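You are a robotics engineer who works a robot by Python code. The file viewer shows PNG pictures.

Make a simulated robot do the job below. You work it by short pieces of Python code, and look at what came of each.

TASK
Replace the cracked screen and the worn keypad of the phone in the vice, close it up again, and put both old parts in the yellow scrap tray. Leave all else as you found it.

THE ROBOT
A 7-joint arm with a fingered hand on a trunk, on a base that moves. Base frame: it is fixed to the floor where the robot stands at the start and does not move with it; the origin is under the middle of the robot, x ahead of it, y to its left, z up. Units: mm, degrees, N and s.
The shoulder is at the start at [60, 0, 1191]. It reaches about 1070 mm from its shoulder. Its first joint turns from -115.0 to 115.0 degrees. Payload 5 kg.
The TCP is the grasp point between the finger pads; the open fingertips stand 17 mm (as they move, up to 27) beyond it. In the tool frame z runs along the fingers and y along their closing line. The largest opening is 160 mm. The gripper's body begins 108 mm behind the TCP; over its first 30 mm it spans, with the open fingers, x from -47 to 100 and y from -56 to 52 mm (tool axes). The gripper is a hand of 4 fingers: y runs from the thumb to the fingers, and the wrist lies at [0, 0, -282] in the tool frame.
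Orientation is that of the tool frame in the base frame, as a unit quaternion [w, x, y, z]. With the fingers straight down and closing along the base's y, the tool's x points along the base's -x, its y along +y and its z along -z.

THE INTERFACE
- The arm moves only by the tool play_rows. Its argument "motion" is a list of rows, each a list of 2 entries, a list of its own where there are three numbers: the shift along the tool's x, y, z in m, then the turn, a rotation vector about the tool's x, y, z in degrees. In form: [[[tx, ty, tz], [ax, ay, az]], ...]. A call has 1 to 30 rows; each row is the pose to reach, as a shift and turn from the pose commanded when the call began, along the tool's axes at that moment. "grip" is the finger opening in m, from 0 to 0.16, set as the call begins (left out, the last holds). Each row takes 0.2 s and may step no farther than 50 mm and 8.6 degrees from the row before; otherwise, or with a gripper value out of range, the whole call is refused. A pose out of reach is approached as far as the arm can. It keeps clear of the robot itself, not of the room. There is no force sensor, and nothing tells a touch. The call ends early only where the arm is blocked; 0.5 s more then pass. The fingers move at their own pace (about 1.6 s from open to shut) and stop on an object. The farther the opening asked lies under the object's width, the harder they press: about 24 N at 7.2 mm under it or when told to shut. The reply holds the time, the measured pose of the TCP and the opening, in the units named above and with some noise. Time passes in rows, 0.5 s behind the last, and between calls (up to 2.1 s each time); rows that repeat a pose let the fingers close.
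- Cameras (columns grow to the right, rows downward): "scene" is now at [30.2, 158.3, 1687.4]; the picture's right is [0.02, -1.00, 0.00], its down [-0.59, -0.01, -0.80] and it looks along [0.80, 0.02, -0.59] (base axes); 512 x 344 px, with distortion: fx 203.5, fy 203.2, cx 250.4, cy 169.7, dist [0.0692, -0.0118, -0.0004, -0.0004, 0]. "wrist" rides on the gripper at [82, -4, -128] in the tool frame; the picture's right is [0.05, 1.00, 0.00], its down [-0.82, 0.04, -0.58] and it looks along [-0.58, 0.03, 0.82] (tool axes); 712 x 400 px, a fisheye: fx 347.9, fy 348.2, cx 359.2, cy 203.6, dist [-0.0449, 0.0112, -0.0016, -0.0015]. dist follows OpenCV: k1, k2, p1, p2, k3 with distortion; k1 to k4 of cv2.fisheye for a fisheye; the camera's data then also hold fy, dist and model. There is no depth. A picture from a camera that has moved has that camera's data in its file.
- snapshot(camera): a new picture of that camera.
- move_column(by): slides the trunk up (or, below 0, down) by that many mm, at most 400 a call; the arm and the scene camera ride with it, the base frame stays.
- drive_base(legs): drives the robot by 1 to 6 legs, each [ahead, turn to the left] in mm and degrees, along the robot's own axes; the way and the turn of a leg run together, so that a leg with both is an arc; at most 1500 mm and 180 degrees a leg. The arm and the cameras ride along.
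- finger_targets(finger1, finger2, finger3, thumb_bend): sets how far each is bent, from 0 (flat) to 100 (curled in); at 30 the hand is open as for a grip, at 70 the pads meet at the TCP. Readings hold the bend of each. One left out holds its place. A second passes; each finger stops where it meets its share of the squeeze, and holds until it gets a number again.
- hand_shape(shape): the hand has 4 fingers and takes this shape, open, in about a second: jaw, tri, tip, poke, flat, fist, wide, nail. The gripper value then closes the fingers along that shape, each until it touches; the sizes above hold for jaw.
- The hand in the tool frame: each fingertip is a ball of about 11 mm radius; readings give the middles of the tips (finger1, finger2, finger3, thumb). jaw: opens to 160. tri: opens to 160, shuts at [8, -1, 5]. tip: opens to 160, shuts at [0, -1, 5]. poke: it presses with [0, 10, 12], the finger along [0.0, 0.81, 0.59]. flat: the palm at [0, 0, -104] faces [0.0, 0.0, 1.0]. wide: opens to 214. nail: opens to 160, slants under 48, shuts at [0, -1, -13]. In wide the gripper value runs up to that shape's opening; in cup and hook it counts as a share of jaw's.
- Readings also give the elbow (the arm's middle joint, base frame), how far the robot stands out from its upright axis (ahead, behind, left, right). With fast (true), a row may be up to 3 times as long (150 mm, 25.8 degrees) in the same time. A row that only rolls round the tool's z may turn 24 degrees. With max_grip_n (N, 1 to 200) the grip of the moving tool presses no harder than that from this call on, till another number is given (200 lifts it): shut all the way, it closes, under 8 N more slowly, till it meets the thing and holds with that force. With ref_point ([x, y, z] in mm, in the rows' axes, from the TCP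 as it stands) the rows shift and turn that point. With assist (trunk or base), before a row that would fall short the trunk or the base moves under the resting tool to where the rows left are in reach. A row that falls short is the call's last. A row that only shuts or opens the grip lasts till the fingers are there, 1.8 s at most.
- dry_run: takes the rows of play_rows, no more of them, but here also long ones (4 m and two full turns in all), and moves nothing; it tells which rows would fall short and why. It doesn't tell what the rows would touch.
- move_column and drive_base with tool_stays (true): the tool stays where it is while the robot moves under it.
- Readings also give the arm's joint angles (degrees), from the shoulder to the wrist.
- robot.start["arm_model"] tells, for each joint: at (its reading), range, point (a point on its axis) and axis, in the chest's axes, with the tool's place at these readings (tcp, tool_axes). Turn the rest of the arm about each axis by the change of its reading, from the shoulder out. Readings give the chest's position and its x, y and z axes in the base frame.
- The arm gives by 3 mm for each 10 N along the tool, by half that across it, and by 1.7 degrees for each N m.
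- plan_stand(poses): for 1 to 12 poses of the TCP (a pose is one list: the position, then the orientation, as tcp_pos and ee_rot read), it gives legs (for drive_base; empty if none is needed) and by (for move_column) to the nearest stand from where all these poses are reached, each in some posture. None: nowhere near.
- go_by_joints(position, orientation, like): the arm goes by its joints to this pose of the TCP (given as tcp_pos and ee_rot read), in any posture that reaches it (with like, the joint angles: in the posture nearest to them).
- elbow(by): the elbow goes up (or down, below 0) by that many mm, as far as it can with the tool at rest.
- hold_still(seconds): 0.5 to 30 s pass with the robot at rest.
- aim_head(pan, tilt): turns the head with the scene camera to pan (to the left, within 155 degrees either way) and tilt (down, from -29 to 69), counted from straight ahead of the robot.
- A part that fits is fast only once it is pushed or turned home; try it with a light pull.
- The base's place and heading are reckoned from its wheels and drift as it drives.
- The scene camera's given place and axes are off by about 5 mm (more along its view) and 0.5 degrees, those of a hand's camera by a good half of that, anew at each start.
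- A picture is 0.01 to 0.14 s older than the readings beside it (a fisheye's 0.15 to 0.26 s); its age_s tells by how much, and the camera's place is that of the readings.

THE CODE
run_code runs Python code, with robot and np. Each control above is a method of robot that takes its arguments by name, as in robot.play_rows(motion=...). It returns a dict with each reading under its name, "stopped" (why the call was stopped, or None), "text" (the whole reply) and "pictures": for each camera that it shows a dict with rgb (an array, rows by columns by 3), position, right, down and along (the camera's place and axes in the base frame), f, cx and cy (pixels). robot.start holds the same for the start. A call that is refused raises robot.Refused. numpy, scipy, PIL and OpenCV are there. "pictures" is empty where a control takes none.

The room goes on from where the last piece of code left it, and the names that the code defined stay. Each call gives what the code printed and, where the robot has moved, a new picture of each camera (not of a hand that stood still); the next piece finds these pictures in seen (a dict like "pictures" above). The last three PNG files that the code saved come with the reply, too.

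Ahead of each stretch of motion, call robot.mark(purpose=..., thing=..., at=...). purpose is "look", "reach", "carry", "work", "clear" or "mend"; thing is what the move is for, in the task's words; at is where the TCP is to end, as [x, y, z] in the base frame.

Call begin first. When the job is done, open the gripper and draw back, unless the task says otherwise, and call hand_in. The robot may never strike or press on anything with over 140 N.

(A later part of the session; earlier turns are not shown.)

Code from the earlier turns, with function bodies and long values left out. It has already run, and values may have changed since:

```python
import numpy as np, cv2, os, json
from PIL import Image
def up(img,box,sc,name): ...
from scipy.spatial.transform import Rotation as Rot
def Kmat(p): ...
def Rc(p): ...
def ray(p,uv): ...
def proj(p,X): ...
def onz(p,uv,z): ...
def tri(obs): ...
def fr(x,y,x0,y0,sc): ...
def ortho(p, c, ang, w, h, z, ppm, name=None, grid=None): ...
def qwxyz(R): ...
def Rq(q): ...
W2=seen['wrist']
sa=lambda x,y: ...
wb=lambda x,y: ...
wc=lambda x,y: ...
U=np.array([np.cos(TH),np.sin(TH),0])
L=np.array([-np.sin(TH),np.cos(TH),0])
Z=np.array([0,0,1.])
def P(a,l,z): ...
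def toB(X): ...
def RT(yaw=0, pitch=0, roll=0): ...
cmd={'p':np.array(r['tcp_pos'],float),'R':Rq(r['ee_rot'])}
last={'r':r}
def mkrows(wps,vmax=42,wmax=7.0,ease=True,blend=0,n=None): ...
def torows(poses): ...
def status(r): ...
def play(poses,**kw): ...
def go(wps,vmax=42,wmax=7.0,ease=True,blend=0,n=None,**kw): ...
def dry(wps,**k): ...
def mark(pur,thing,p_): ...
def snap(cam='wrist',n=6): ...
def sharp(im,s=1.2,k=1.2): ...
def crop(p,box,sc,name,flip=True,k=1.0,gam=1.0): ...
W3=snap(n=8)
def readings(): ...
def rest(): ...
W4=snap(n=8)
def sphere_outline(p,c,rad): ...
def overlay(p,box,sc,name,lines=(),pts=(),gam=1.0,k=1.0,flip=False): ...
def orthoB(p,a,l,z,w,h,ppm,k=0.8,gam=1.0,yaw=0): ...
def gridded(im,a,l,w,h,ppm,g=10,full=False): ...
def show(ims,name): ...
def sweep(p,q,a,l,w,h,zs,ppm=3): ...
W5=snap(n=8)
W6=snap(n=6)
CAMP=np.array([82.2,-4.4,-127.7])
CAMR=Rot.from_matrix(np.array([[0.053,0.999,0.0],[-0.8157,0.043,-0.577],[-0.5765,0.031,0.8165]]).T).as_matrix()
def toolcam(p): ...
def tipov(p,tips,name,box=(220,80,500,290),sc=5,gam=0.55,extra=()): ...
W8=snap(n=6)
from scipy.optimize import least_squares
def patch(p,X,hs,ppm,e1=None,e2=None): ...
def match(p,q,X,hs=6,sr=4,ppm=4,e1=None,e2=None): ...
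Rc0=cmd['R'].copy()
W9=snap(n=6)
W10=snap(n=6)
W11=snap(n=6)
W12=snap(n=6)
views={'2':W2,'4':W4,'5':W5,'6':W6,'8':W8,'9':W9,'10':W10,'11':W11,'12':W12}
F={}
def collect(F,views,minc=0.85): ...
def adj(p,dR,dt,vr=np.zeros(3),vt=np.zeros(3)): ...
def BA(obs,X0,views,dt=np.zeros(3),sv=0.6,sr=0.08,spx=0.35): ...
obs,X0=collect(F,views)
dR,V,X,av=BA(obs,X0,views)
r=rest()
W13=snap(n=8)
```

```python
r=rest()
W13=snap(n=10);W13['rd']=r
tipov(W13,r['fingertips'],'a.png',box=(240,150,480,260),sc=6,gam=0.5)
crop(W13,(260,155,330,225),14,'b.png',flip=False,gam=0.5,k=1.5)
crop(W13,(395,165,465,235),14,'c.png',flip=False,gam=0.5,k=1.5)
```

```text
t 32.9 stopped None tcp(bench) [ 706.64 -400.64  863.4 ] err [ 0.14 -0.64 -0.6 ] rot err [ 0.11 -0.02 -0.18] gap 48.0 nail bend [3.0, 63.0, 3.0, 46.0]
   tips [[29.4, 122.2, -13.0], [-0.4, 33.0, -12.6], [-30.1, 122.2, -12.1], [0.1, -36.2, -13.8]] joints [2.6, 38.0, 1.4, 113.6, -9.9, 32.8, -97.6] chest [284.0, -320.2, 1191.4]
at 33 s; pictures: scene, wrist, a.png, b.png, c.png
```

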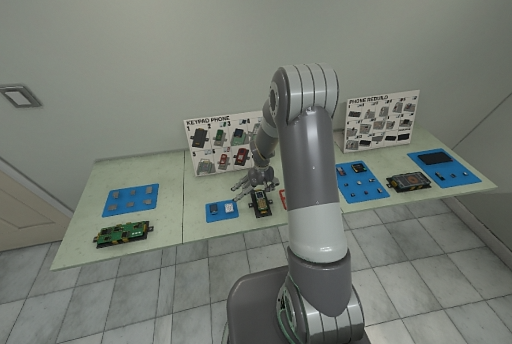

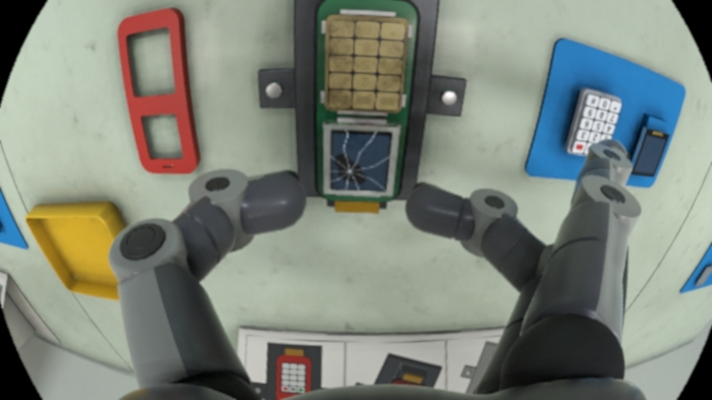

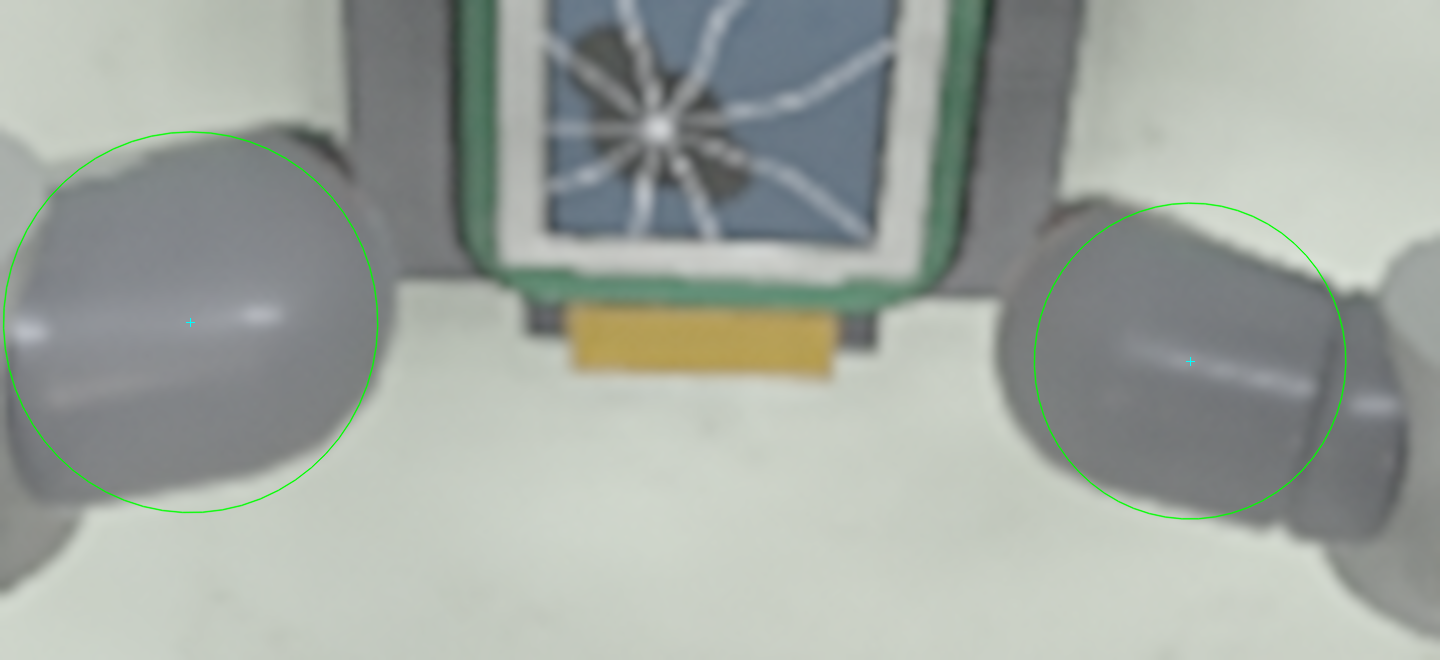

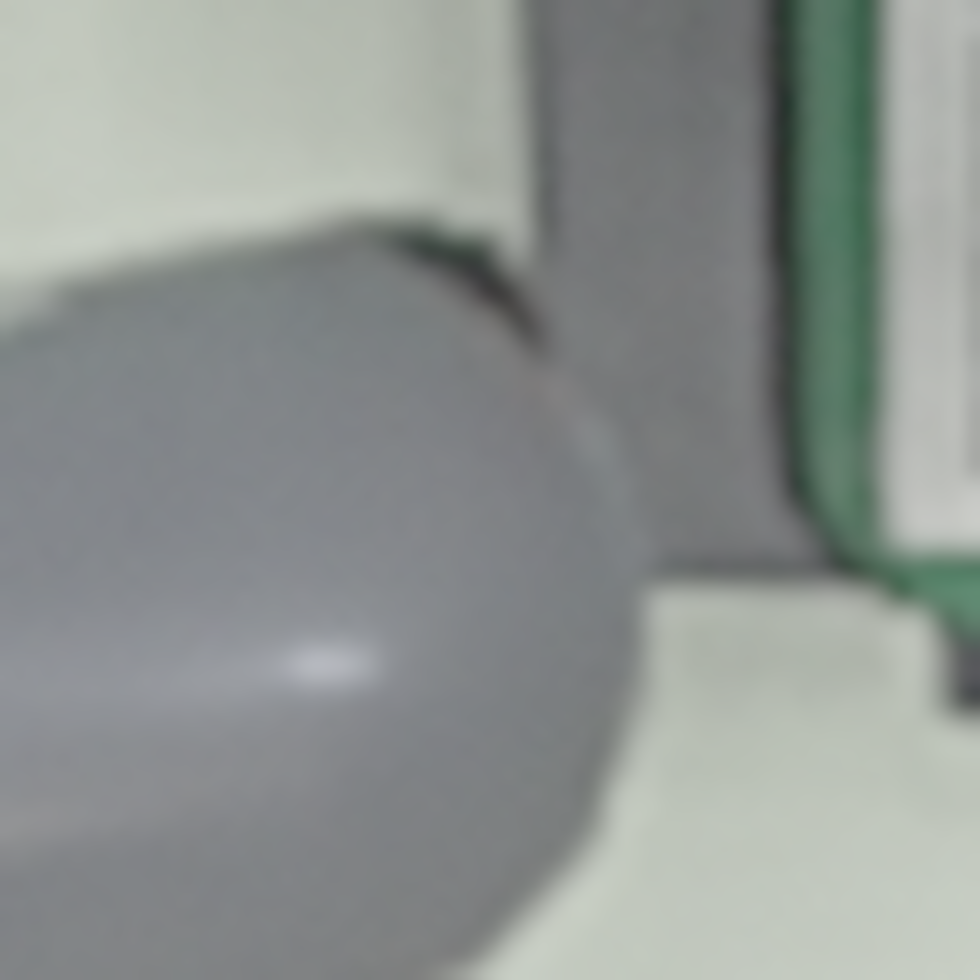

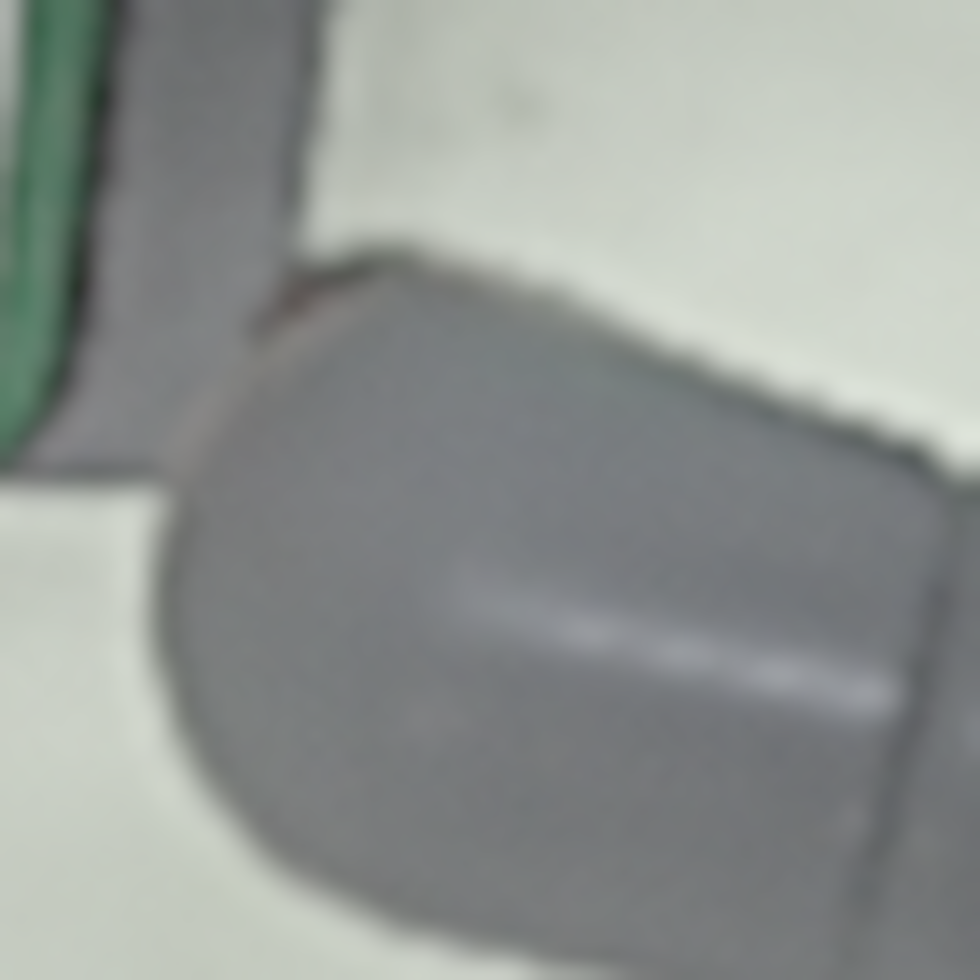

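```python
def decon(im,s=1.0,it=25):
    im=np.maximum(im.astype(np.float32),1);e=im.copy()
    for i in range(it):
        e=e*cv2.GaussianBlur(im/np.maximum(cv2.GaussianBlur(e,(0,0),s),1e-3),(0,0),s)
    return e
def cropd(p,box,sc,name,flip=True,s=1.0,it=20,gam=1.0):
    x0,y0,x1,y1=box;im=decon(p.get('f32',p['rgb']),s,it)[y0:y1,x0:x1]
    im=cv2.resize(im,None,fx=sc,fy=sc,interpolation=cv2.INTER_CUBIC)
    im=255*(np.clip(im,0,255)/255)**gam
    if flip: im=im[::-1,::-1]
    if name: Image.fromarray(im.astype(np.uint8)).save(name)
    return im
cropd(W3,(498,55,572,125),14,'a.png')
cropd(W10,(585,205,650,275),14,'b.png',gam=0.8)
cropd(W13,(310,105,415,210),10,'c.png',gam=0.9)
```

```text
at 33 s; pictures: a.png, b.png, c.png
```

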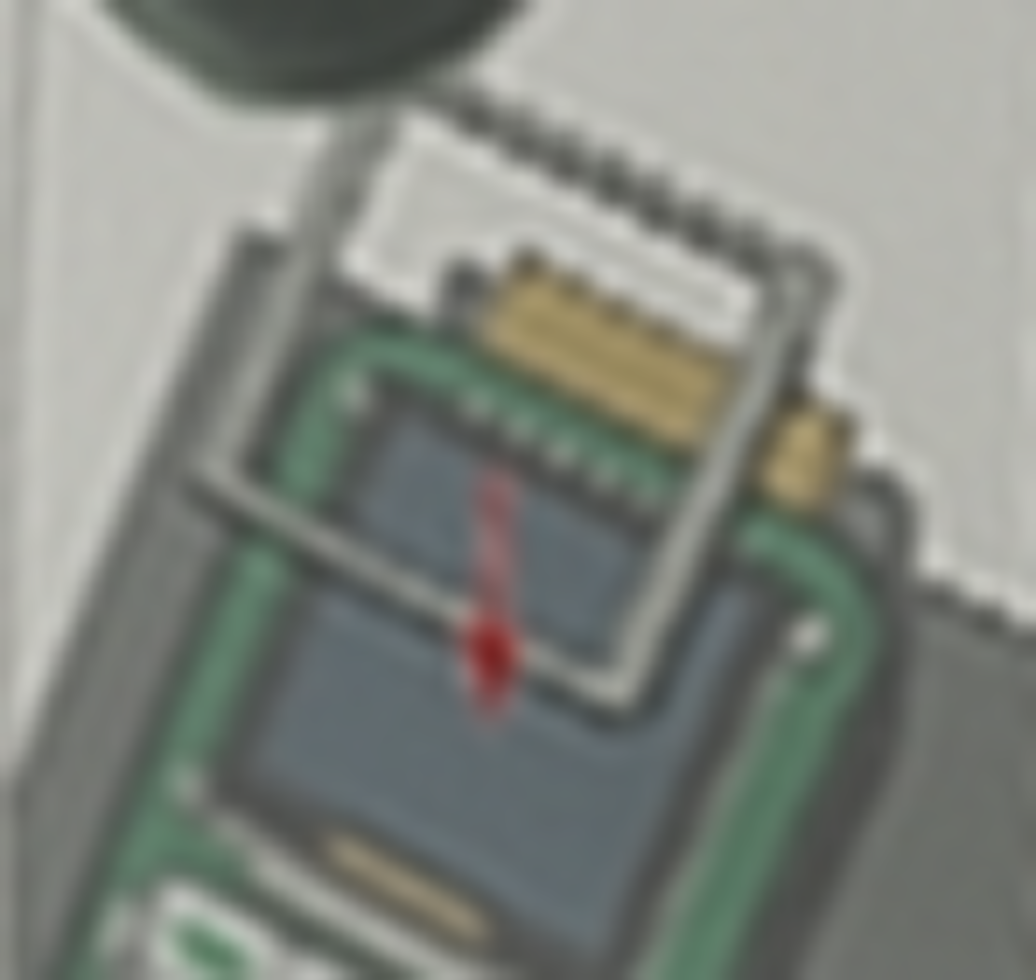

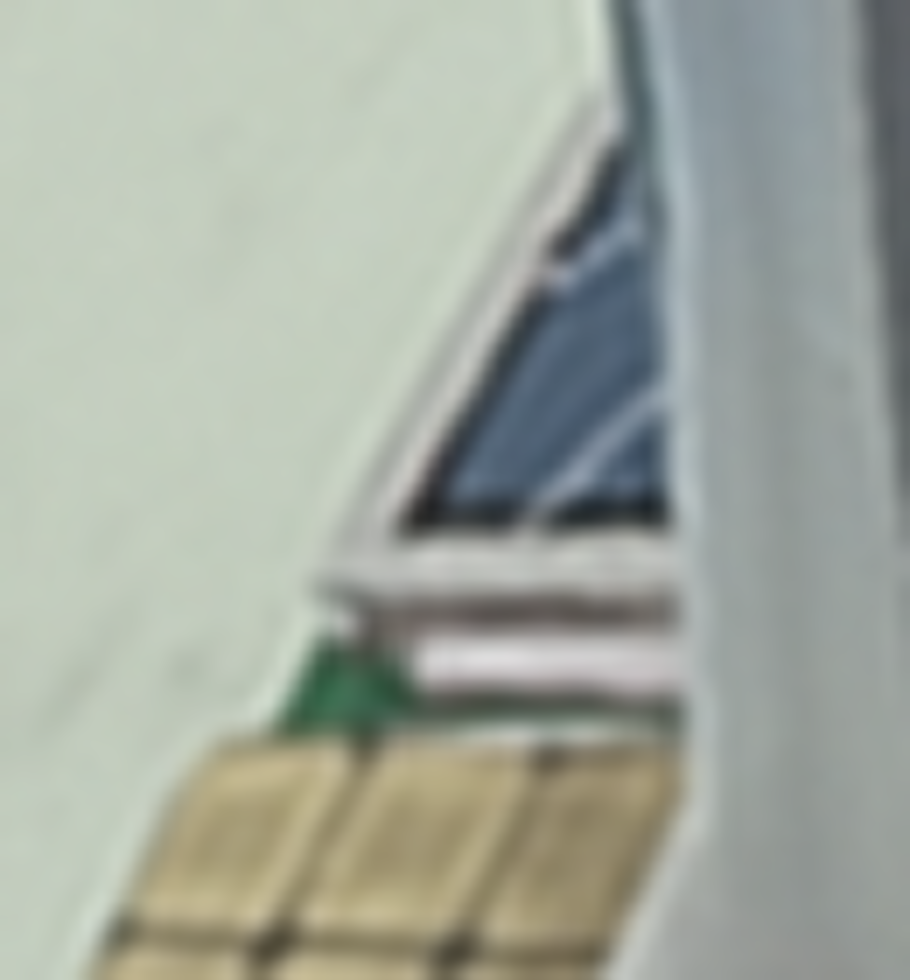

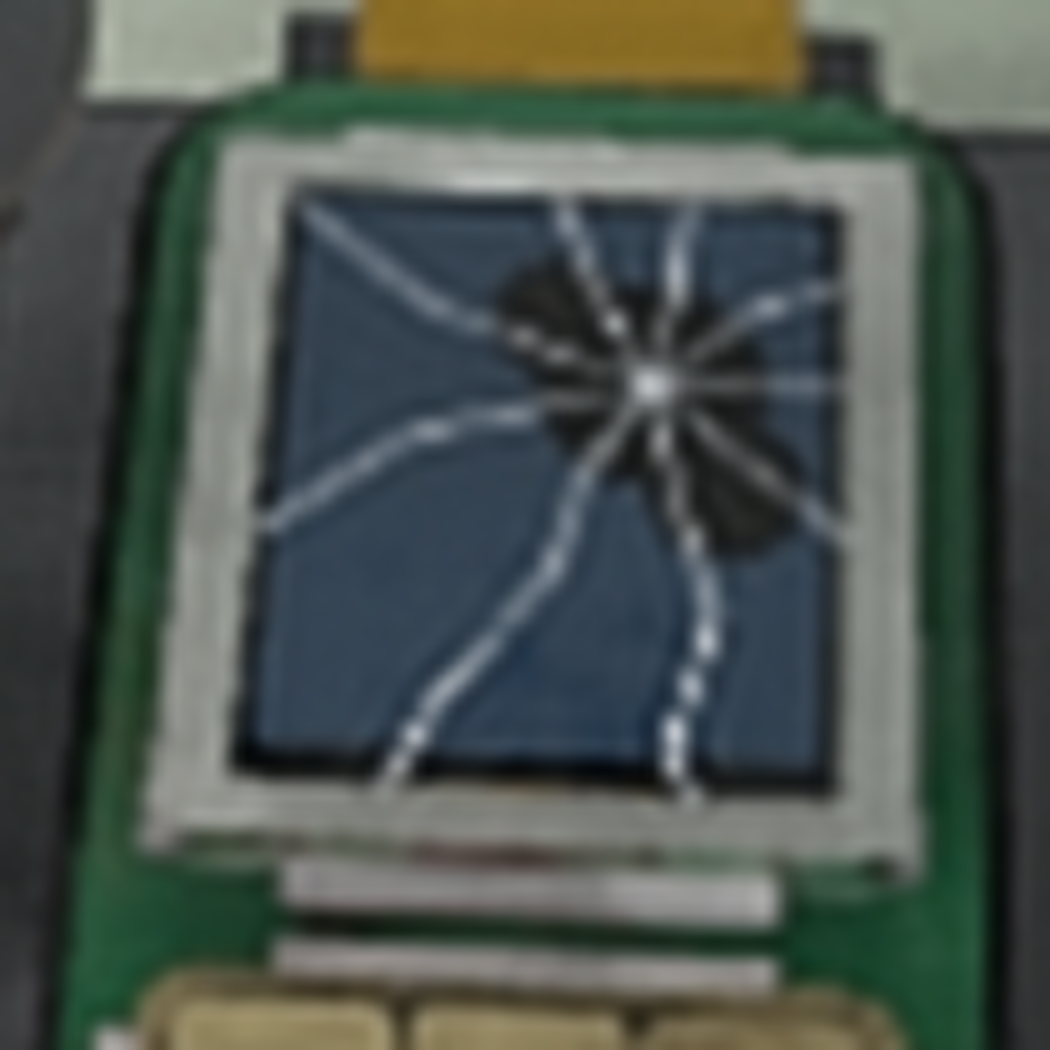

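```python
def tile(ps,cs,hs=32,sc=7,gam=0.5):
    return np.hstack([cropd(p,(c[0]-hs,c[1]-hs,c[0]+hs,c[1]+hs),sc,None,flip=False,s=0.9,it=12,gam=gam) for p,c in zip(ps,cs)])
Image.fromarray(np.vstack([tile([W3,W4,W10],[(178,172),(246,174),(274,174)]),tile([W12,W9,W13],[(193,172),(285,176),(280,195)])]).astype(np.uint8)).save('a.png')
Image.fromarray(np.vstack([tile([W3,W4,W10],[(547,138),(482,128),(453,126)]),tile([W12,W4,W13],[(521,188),(458,232),(432,207)])]).astype(np.uint8)).save('b.png')
```

```text
at 33 s; pictures: a.png, b.png
```

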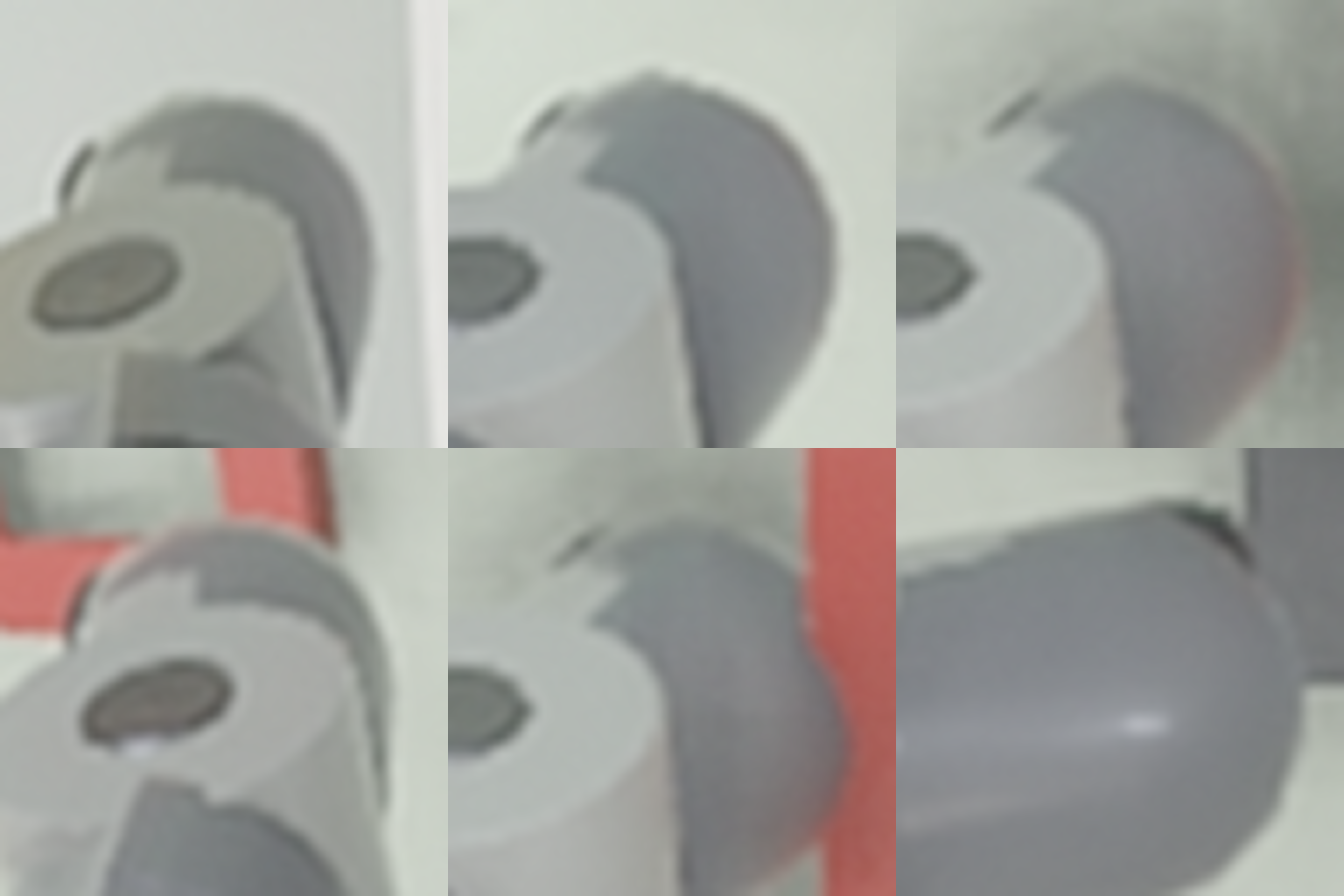

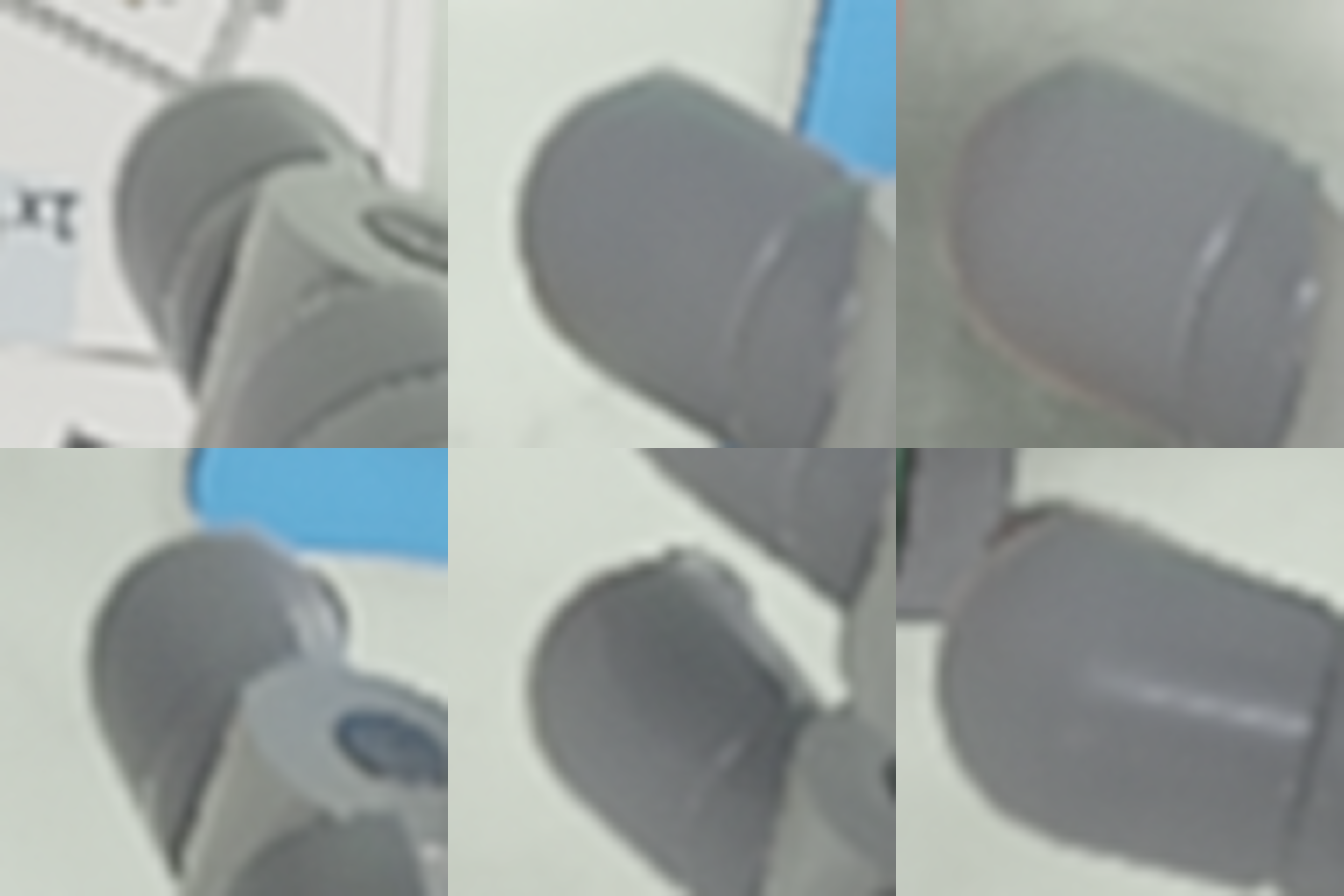

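```python
DR=dR.copy()
CAMR2=CAMR@Rot.from_rotvec(np.radians(DR)).as_matrix()
def toolcam(p):
    q=dict(p);q['position']=CAMP.copy();q['right'],q['down'],q['along']=CAMR2.T;return q
def camfrom(p,tp,tR):
    q=dict(p);q['position']=tp+tR@CAMP;q['right'],q['down'],q['along']=(tR@CAMR2).T;q['tp']=tp;q['tR']=tR;return q
def tooln(q):
    tR=Rc(q)@CAMR2.T;return q['position']-tR@CAMP,tR
MAP={}   # name -> (X, halfsize, [reference views])
for n in X:
    MAP[n]=(X[n],F[n][3],[av[w] for m,w,uv in obs if m==n])
def locate(p,skip=(),minc=0.88,verbose=True,sr=3):
    rd=p['rd'];tR0=Rot.from_matrix(np.stack([Rq(rd['ee_rot']),Rc(p)@CAMR.T])).mean().as_matrix();tp0=np.array(rd['tcp_pos'],float)
    q=camfrom(p,tp0,tR0);Xs=[];uvs=[];ns=[]
    for n,(Xn,hs,refs) in MAP.items():
        if any(n.startswith(k) for k in skip): continue
        uv=proj(q,Xn)
        if not(10<uv[0]<702 and 8<uv[1]<392): continue
        d=(Xn-q['position']);d/=np.linalg.norm(d)
        ref=max(refs,key=lambda v:np.dot(d,(Xn-v['position'])/np.linalg.norm(Xn-v['position'])))
        c,uv,off=match(ref,q,Xn,hs,sr)
        if c>minc: Xs.append(Xn);uvs.append(uv);ns.append(n)
    def mk(x): return camfrom(p,tp0+x[:3],Rot.from_rotvec(np.radians(x[3:])).as_matrix()@tR0)
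    if not Xs:
        print('no features');return q
    Xs=np.array(Xs);uvs=np.array(uvs)
    sol=least_squares(lambda x:np.r_[x[:3]/0.5,x[3:]/0.08,((np.atleast_2d(proj(mk(x),Xs))-uvs)/0.3).ravel()],np.zeros(6),loss='soft_l1',f_scale=1.5)
    q=mk(sol.x);e=np.linalg.norm(np.atleast_2d(proj(q,Xs))-uvs,axis=1)
    if verbose: print('located tcp',toB(q['tp']),'rpy',toB(np.degrees(Rot.from_matrix(q['tR']@RT().T).as_rotvec())),'vs reading',toB(sol.x[:3]),toB(sol.x[3:]),'n',len(ns),'med/max px %.2f %.2f'%(np.median(e),e.max()),[n for n,ee in zip(ns,e) if ee>0.7])
    return q
L13=locate(W13)
for w in (W4,W5,W6,W10,W11,W12): locate(w)
def edge(p,Xa,Xb,nrm,rng=2.0,sign=0,n=25,chan=None):
    # sub-pixel offset (mm along nrm) of an edge near the line Xa-Xb ; returns offsets at both ends
    ts=np.linspace(0,1,n);o=np.arange(-rng-.5,rng+.51,0.05);src=p.get('f32',p['rgb']).astype(np.float32)
    src=src.mean(2) if chan is None else (src@np.array(chan,np.float32))
    Pw=Xa[None,None]+ts[:,None,None]*(Xb-Xa)+o[None,:,None]*nrm
    uv=proj(p,Pw.reshape(-1,3)).reshape(n,len(o),2).astype(np.float32)
    im=cv2.remap(src,uv[...,0],uv[...,1],cv2.INTER_CUBIC);im=cv2.GaussianBlur(im,(0,0),sigmaX=4,sigmaY=0.8)
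    g=np.gradient(im,axis=1)[:,10:-10];o=o[10:-10];g=np.abs(g) if sign==0 else g*sign
    pos=[]
    for row in g:
        k=row.argmax();w=np.maximum(row-0.6*row[k],0)*(np.abs(o-o[k])<1.0);pos.append((w*o).sum()/max(w.sum(),1e-9))
    pos=np.array(pos);c=np.polyfit(ts,pos,1)
    for i in range(2):
        e=np.abs(np.polyval(c,ts)-pos);m=e<=max(np.percentile(e,75),0.05);c=np.polyfit(ts[m],pos[m],1)
    return np.polyval(c,0),np.polyval(c,1)
def rect(p,a,l,z,w,h,sign=0,rng=1.5,frac=0.75,chan=None,yaw=0,sides='LRFN',pr=True):
    # edges of a level rectangle; sign=+1: brighter outside
    y=np.radians(yaw);u=np.cos(y)*U+np.sin(y)*L;lf=np.cos(y)*L-np.sin(y)*U;C=P(a,l,z);o={}
    for k,nv,tv,d,ln in(('L',lf,u,w/2,h),('R',-lf,u,w/2,h),('F',u,lf,h/2,w),('N',-u,lf,h/2,w)):
        if k in sides:
            e0,e1=edge(p,C+nv*d-tv*ln*frac/2,C+nv*d+tv*ln*frac/2,nv,rng,sign,chan=chan)
            o[k]=(d+(e0+e1)/2,np.degrees((e1-e0)/(ln*frac))*{'L':1,'R':-1,'F':-1,'N':1}[k])
    res={}
    dl=(o['L'][0]-o['R'][0])/2 if 'L' in o and 'R' in o else 0;da=(o['F'][0]-o['N'][0])/2 if 'F' in o and 'N' in o else 0
    c=toB(C+dl*lf+da*u);res=dict(a=c[0],l=c[1],w=o['L'][0]+o['R'][0] if 'L' in o and 'R' in o else 0,h=o['F'][0]+o['N'][0] if 'F' in o and 'N' in o else 0,yaw=yaw+np.mean([v[1] for v in o.values()]),o=o)
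    if pr: print('  z %.1f a %.2f l %.2f w %.2f h %.2f yaw %.2f'%(z,res['a'],res['l'],res['w'],res['h'],res['yaw']),{k:(round(float(v[0]),2),round(float(v[1]+yaw),2)) for k,v in o.items()})
    return res
print('frame outer');
for v in (av['11'],av['12'],L13): rect(v,707,-400.5,837.7,36.5,40,-1,chan=(1,0,0))
print('frame inner');
for v in (av['11'],av['12'],L13): rect(v,707,-400.5,837.7,29,33,+1,chan=(1,0,0))
tc=toolcam(W13)
for z in (-2,0,2): print(z,onz(tc,[(416.4,184.6),(295,172.5)],z).ravel())
print(onz(tc,[(406.3,207),(305.6,200)],-13).ravel())
```

```text
located tcp [ 706.94 -400.13  863.84] rpy [ 0.12 -0.18  0.13] vs reading [0.3  0.51 0.44] [ 0.01 -0.13  0.02] n 23 med/max px 0.12 0.52 []
located tcp [ 667.36 -399.87  924.89] rpy [ 0.08 -0.06  0.16] vs reading [-0.72 -0.61 -0.11] [-0.    0.01  0.01] n 22 med/max px 0.02 0.04 []
located tcp [ 679.23 -400.65  870.65] rpy [ 0.14 -0.18  0.15] vs reading [0.23 0.55 0.05] [-0.01 -0.05  0.02] n 23 med/max px 0.02 0.09 []
located tcp [ 680.35 -399.78  842.4 ] rpy [ 0.1  -0.18  0.13] vs reading [-0.83  0.42  0.2 ] [-0.01 -0.11  0.01] n 23 med/max px 0.01 0.75 ['vfl', 'vfr']
located tcp [ 680.93 -530.39  819.12] rpy [ 0.15 -0.08  0.18] vs reading [ 0.38 -1.14 -0.18] [-0.03 -0.01  0.  ] n 13 med/max px 0.02 0.08 []
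located tcp [ 702.77 -400.11  879.82] rpy [ 0.01 -0.09  0.13] vs reading [-0.42  0.63  0.12] [-0.09 -0.07  0.  ] n 25 med/max px 0.11 0.32 []
located tcp [ 703.12 -400.23  879.57] rpy [ 0.16 -0.13  0.14] vs reading [-0.16  0.54 -0.23] [-0.03 -0.02  0.05] n 25 med/max px 0.04 0.23 []
frame outer
  z 837.7 a 708.14 l -400.53 w 36.81 h 40.09 yaw 0.24 {'L': (18.38, 0.36), 'R': (18.43, 0.33), 'F': (21.18, -0.19), 'N': (18.9, 0.46)}
  z 837.7 a 708.12 l -400.53 w 36.86 h 40.10 yaw 0.20 {'L': (18.39, 0.46), 'R': (18.46, 0.31), 'F': (21.17, 0.03), 'N': (18.92, -0.01)}
  z 837.7 a 708.17 l -400.56 w 36.92 h 40.11 yaw 0.24 {'L': (18.41, 0.52), 'R': (18.52, 0.08), 'F': (21.22, -0.12), 'N': (18.88, 0.47)}
frame inner
  z 837.7 a 707.72 l -400.54 w 29.50 h 33.84 yaw 0.28 {'L': (14.71, 0.19), 'R': (14.79, 0.17), 'F': (17.64, 0.41), 'N': (16.2, 0.37)}
  z 837.7 a 707.72 l -400.55 w 29.52 h 33.98 yaw 0.51 {'L': (14.71, 0.28), 'R': (14.81, 0.22), 'F': (17.71, 0.61), 'N': (16.27, 0.94)}
  z 837.7 a 707.80 l -400.57 w 29.60 h 33.89 yaw 0.30 {'L': (14.73, 0.36), 'R': (14.87, -0.02), 'F': (17.75, 0.38), 'N': (16.14, 0.49)}
-2 [  4.47  23.86  -2.     7.93 -28.18  -2.  ]
0 [  3.23  24.31   0.     6.75 -28.56   0.  ]
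2 [  1.99  24.76   2.     5.57 -28.93   2.  ]
[  0.27  18.73 -13.     1.69 -22.39 -13.  ]
at 33 s; pictures: none, as the robot has not moved
```

```python
def look(n=6,skip=(),r=None):
    w=snap(n=n);w['rd']=r or last['r'];q=locate(w,skip);print('   located - cmd',toB(q['tp']-cmd['p']));return q
r=go([(P(707.6,-398.4,836.9),RT(0.45,0))],vmax=9)
L14=look()
```

```text
t 34.3 stopped None tcp(bench) [ 707.63 -397.7   835.7 ] err [ 0.03  0.7  -1.2 ] rot err [0.13 0.09 0.25] gap 48.1 nail bend [1.0, 63.0, 3.0, 46.0]
   tips [[30.1, 125.8, -14.3], [0.3, 33.5, -12.0], [-30.1, 122.2, -12.1], [0.1, -36.2, -13.8]] joints [1.3, 41.4, 0.2, 112.8, -7.6, 29.8, -98.4] chest [284.7, -319.0, 1190.5]
located tcp [ 707.34 -398.56  836.65] rpy [ 0.1  -0.01  0.58] vs reading [-0.29 -0.86  0.95] [ 0.02 -0.05 -0.05] n 22 med/max px 0.19 2.11 ['vfl', 'ntab']
   located - cmd [-0.26 -0.16 -0.25]
at 34 s; pictures: scene, wrist
```

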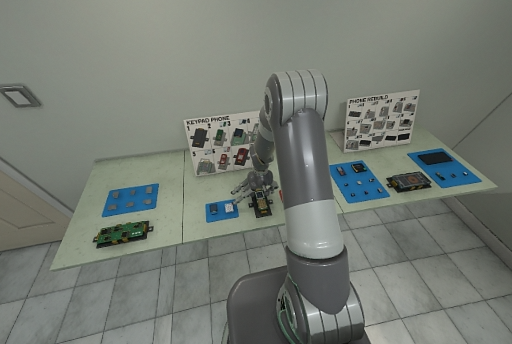

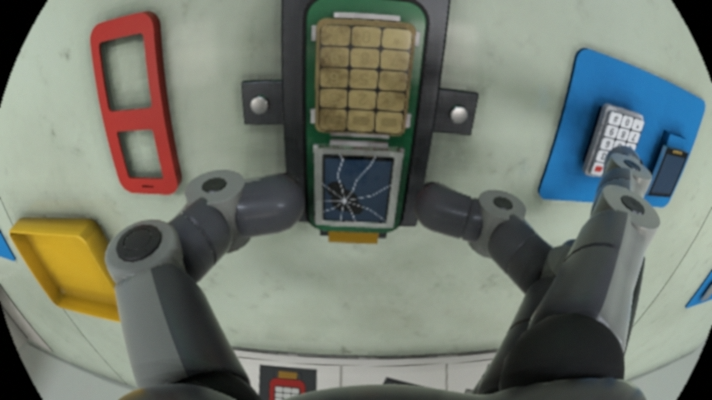

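```python
r=play([(cmd['p'],cmd['R'])]*3,grip=0.0,max_grip_n=8)
L15=look()
tipov(L15,r['fingertips'],'a.png',box=(250,120,470,260),sc=6,gam=0.6)
```

```text
t 36.6 stopped None tcp(bench) [ 707.75 -397.96  837.3 ] err [0.15 0.44 0.4 ] rot err [0.13 0.09 0.14] gap 26.0 nail bend [23.0, 69.0, 24.0, 52.0]
   tips [[29.6, 100.2, 1.5], [-0.1, 22.7, -11.7], [-30.0, 99.1, 3.1], [-0.2, -28.9, -13.1]] joints [1.4, 41.4, 0.2, 112.8, -7.6, 29.9, -98.4] chest [284.5, -319.1, 1190.5]
located tcp [ 707.48 -398.15  836.9 ] rpy [ 0.11 -0.08  0.55] vs reading [-0.27 -0.19 -0.4 ] [-0.   -0.1  -0.02] n 20 med/max px 0.16 0.53 []
   located - cmd [-0.12  0.25  0.  ]
at 37 s; pictures: scene, wrist, a.png
```

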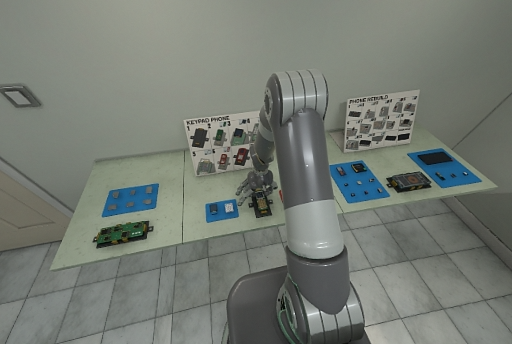

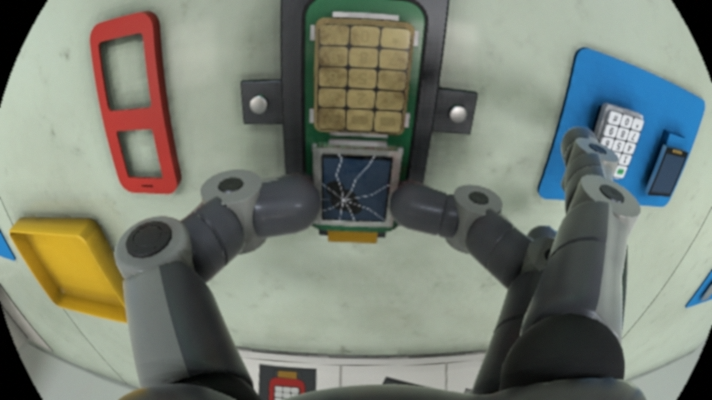

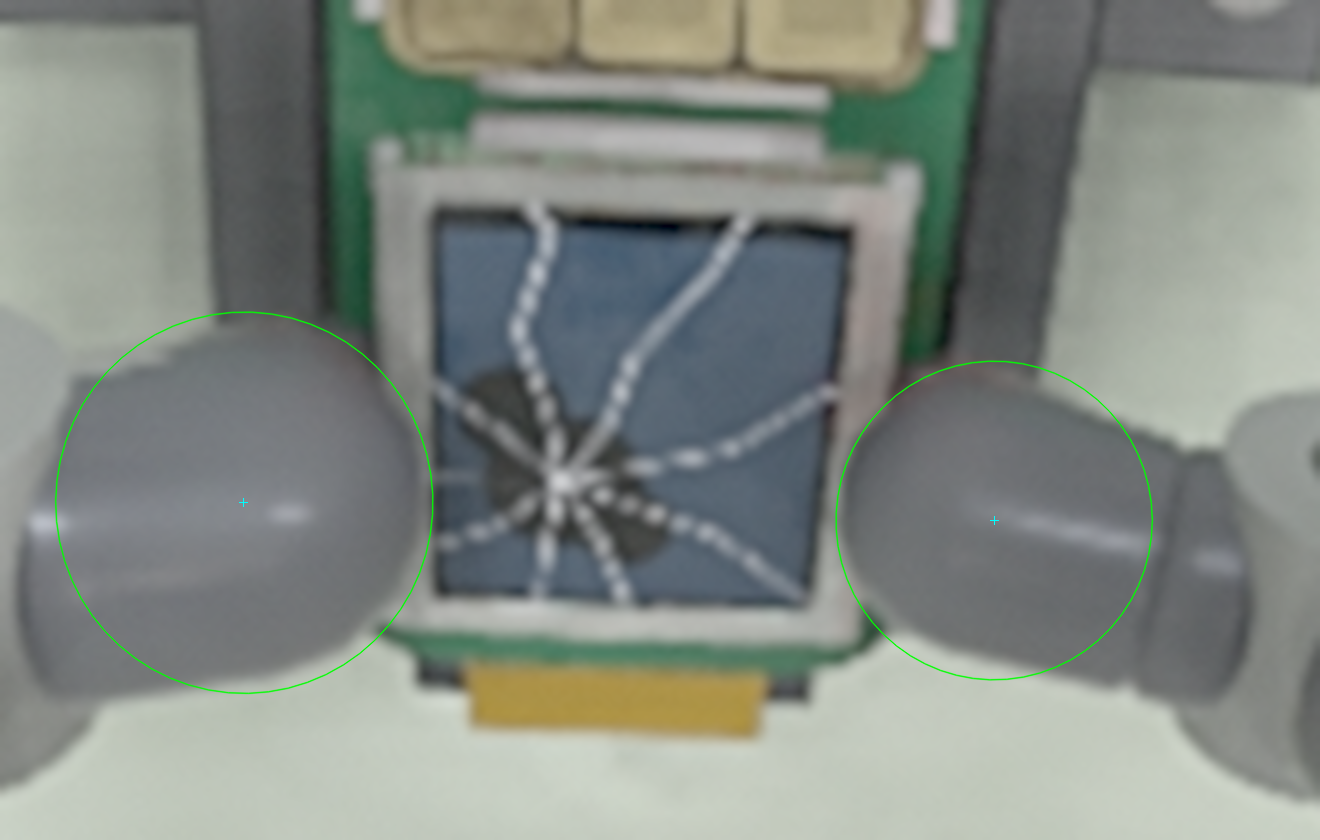

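```python
p0=cmd['p'].copy();G_frame=L15
mark('carry','frame of the screen',p0+[0,0,22])
r=play([(p0+Z*d,cmd['R']) for d in (1.5,3.5,6,10,16,22)])
L16=look(skip=('star','frameNL'))
tipov(L16,r['fingertips'],'a.png',box=(250,100,470,260),sc=6,gam=0.7)
```

```text
t 38.2 stopped None tcp(bench) [ 708.96 -398.73  859.2 ] err [ 1.36 -0.33  0.3 ] rot err [ 0.11 -0.02  0.25] gap 24.8 nail bend [27.0, 69.0, 27.0, 52.0]
   tips [[30.3, 94.7, 3.8], [-0.1, 22.7, -11.7], [-31.0, 95.0, 4.6], [-0.2, -28.9, -13.1]] joints [1.6, 38.5, 0.3, 113.3, -8.5, 32.6, -99.1] chest [284.5, -319.2, 1190.5]
located tcp [ 708.01 -399.22  856.58] rpy [ 0.13 -0.1   0.6 ] vs reading [-0.94 -0.48 -2.62] [ 0.   -0.06  0.01] n 15 med/max px 0.13 0.52 []
   located - cmd [ 0.41 -0.82 -2.32]
at 38 s; pictures: scene, wrist, a.png
```

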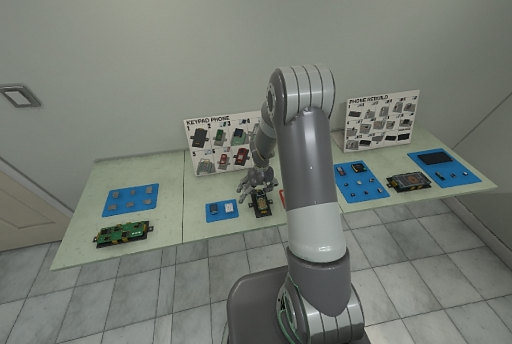

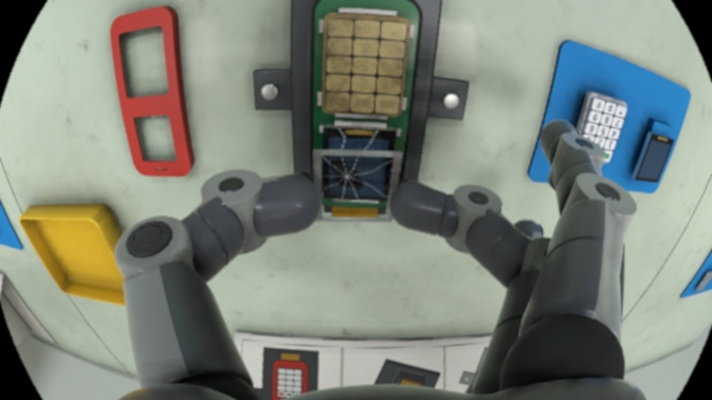

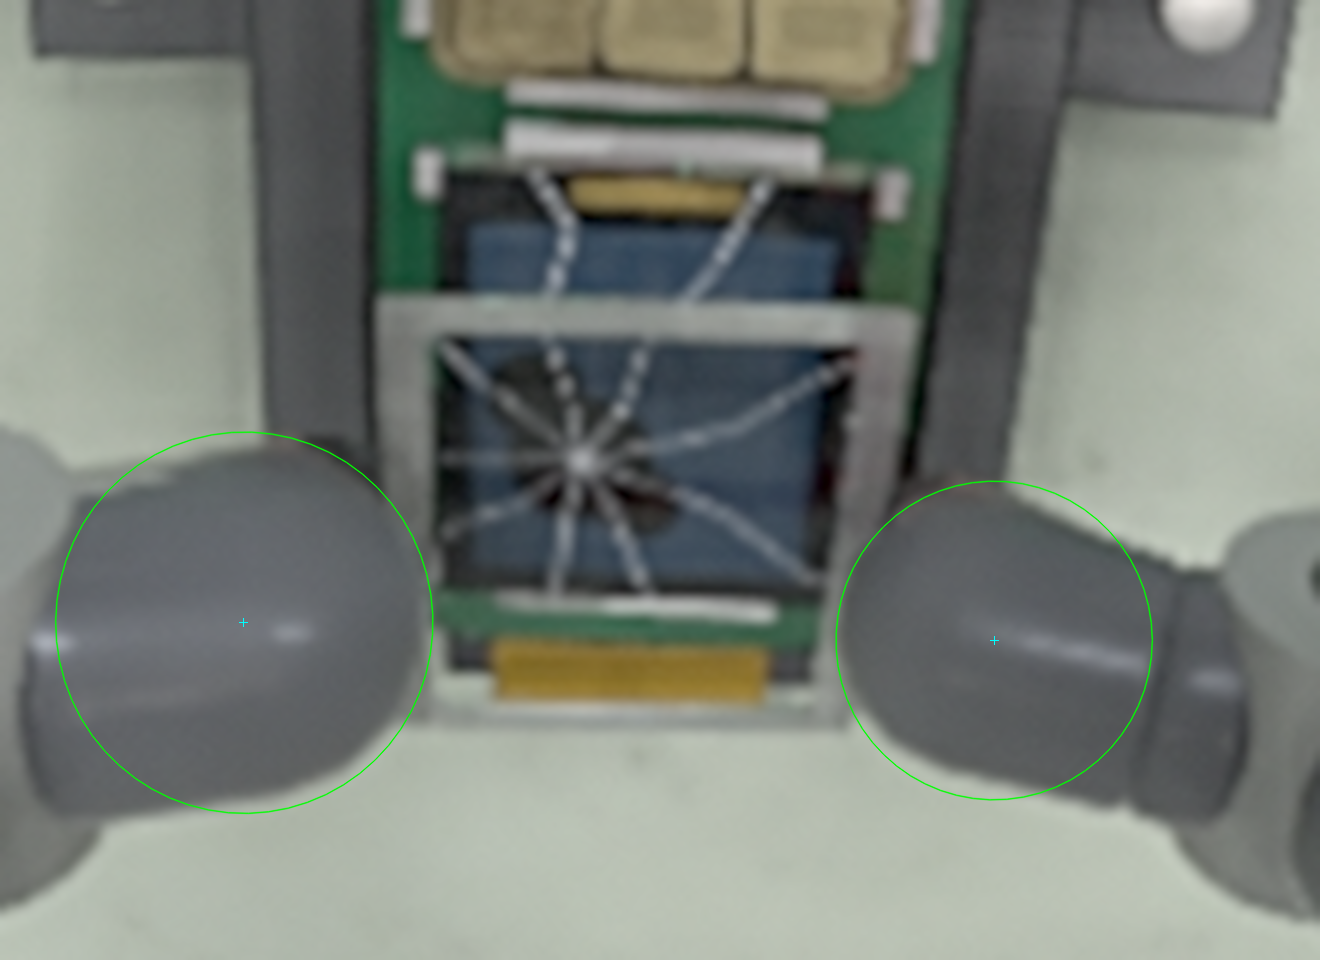

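```python
Rn=cmd['R'].copy()
mark('carry','frame of the screen',P(797,-420,801))
r=go([(P(760,-410,862),Rn),(P(797,-420,850),Rn),(P(797,-420,822),Rn)],vmax=28,blend=0.6)
L17=look(skip=('frameNL',))
tipov(L17,r['fingertips'],'a.png',box=(250,100,470,260),sc=6,gam=0.9)
```

```text
t 39.8 stopped None tcp(bench) [ 797.98 -419.63  822.2 ] err [0.98 0.37 0.2 ] rot err [0.13 0.09 0.14] gap 24.8 nail bend [27.0, 69.0, 27.0, 52.0]
   tips [[30.3, 94.7, 3.8], [-0.1, 22.7, -11.7], [-31.0, 95.0, 4.6], [-0.2, -28.9, -13.1]] joints [4.0, 51.0, 0.9, 94.0, -11.5, 40.6, -102.7] chest [284.8, -319.1, 1190.5]
located tcp [ 798.71 -419.02  822.56] rpy [0.19 0.07 0.56] vs reading [0.73 0.61 0.36] [ 0.01  0.   -0.02] n 1 med/max px 0.13 0.13 []
   located - cmd [1.71 0.98 0.56]
at 40 s; pictures: scene, wrist, a.png
```

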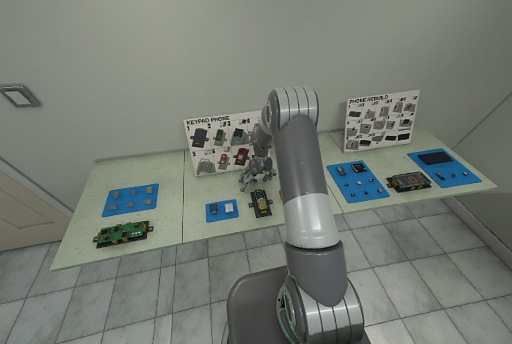

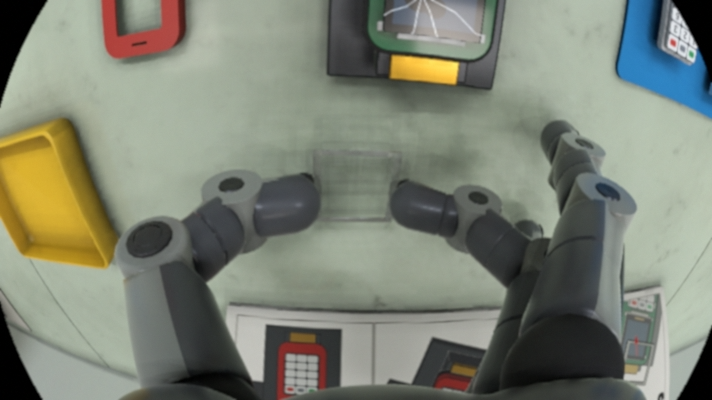

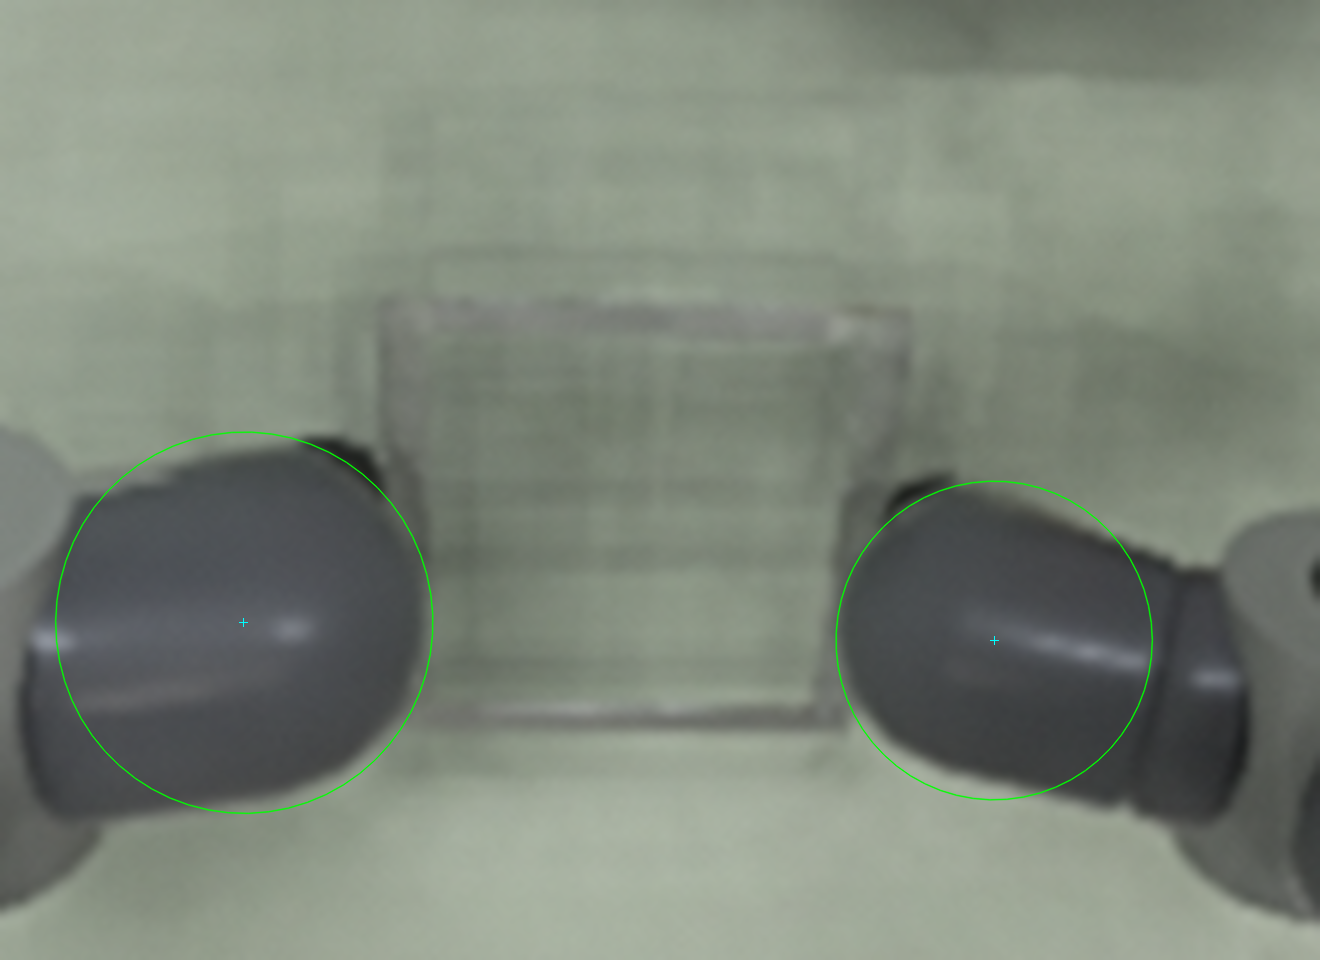

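```python
r=play([(P(797,-420,z),Rn) for z in (821.5,821,820.5,820)],grip=0.019)
w=snap(n=4)
tipov(w,r['fingertips'],'a.png',box=(250,100,620,260),sc=4,gam=0.9)
```

```text
t 40.9 stopped None tcp(bench) [ 799.09 -420.37  819.8 ] err [ 2.09 -0.37 -0.2 ] rot err [0.13 0.09 0.25] gap 24.8 nail bend [27.0, 69.0, 27.0, 52.0]
   tips [[30.3, 94.7, 3.8], [-0.1, 22.7, -11.7], [-31.0, 95.0, 4.6], [-0.2, -28.9, -13.1]] joints [4.1, 51.2, 0.9, 94.0, -11.4, 40.3, -102.6] chest [284.7, -319.1, 1190.5]
at 41 s; pictures: scene, wrist, a.png
```

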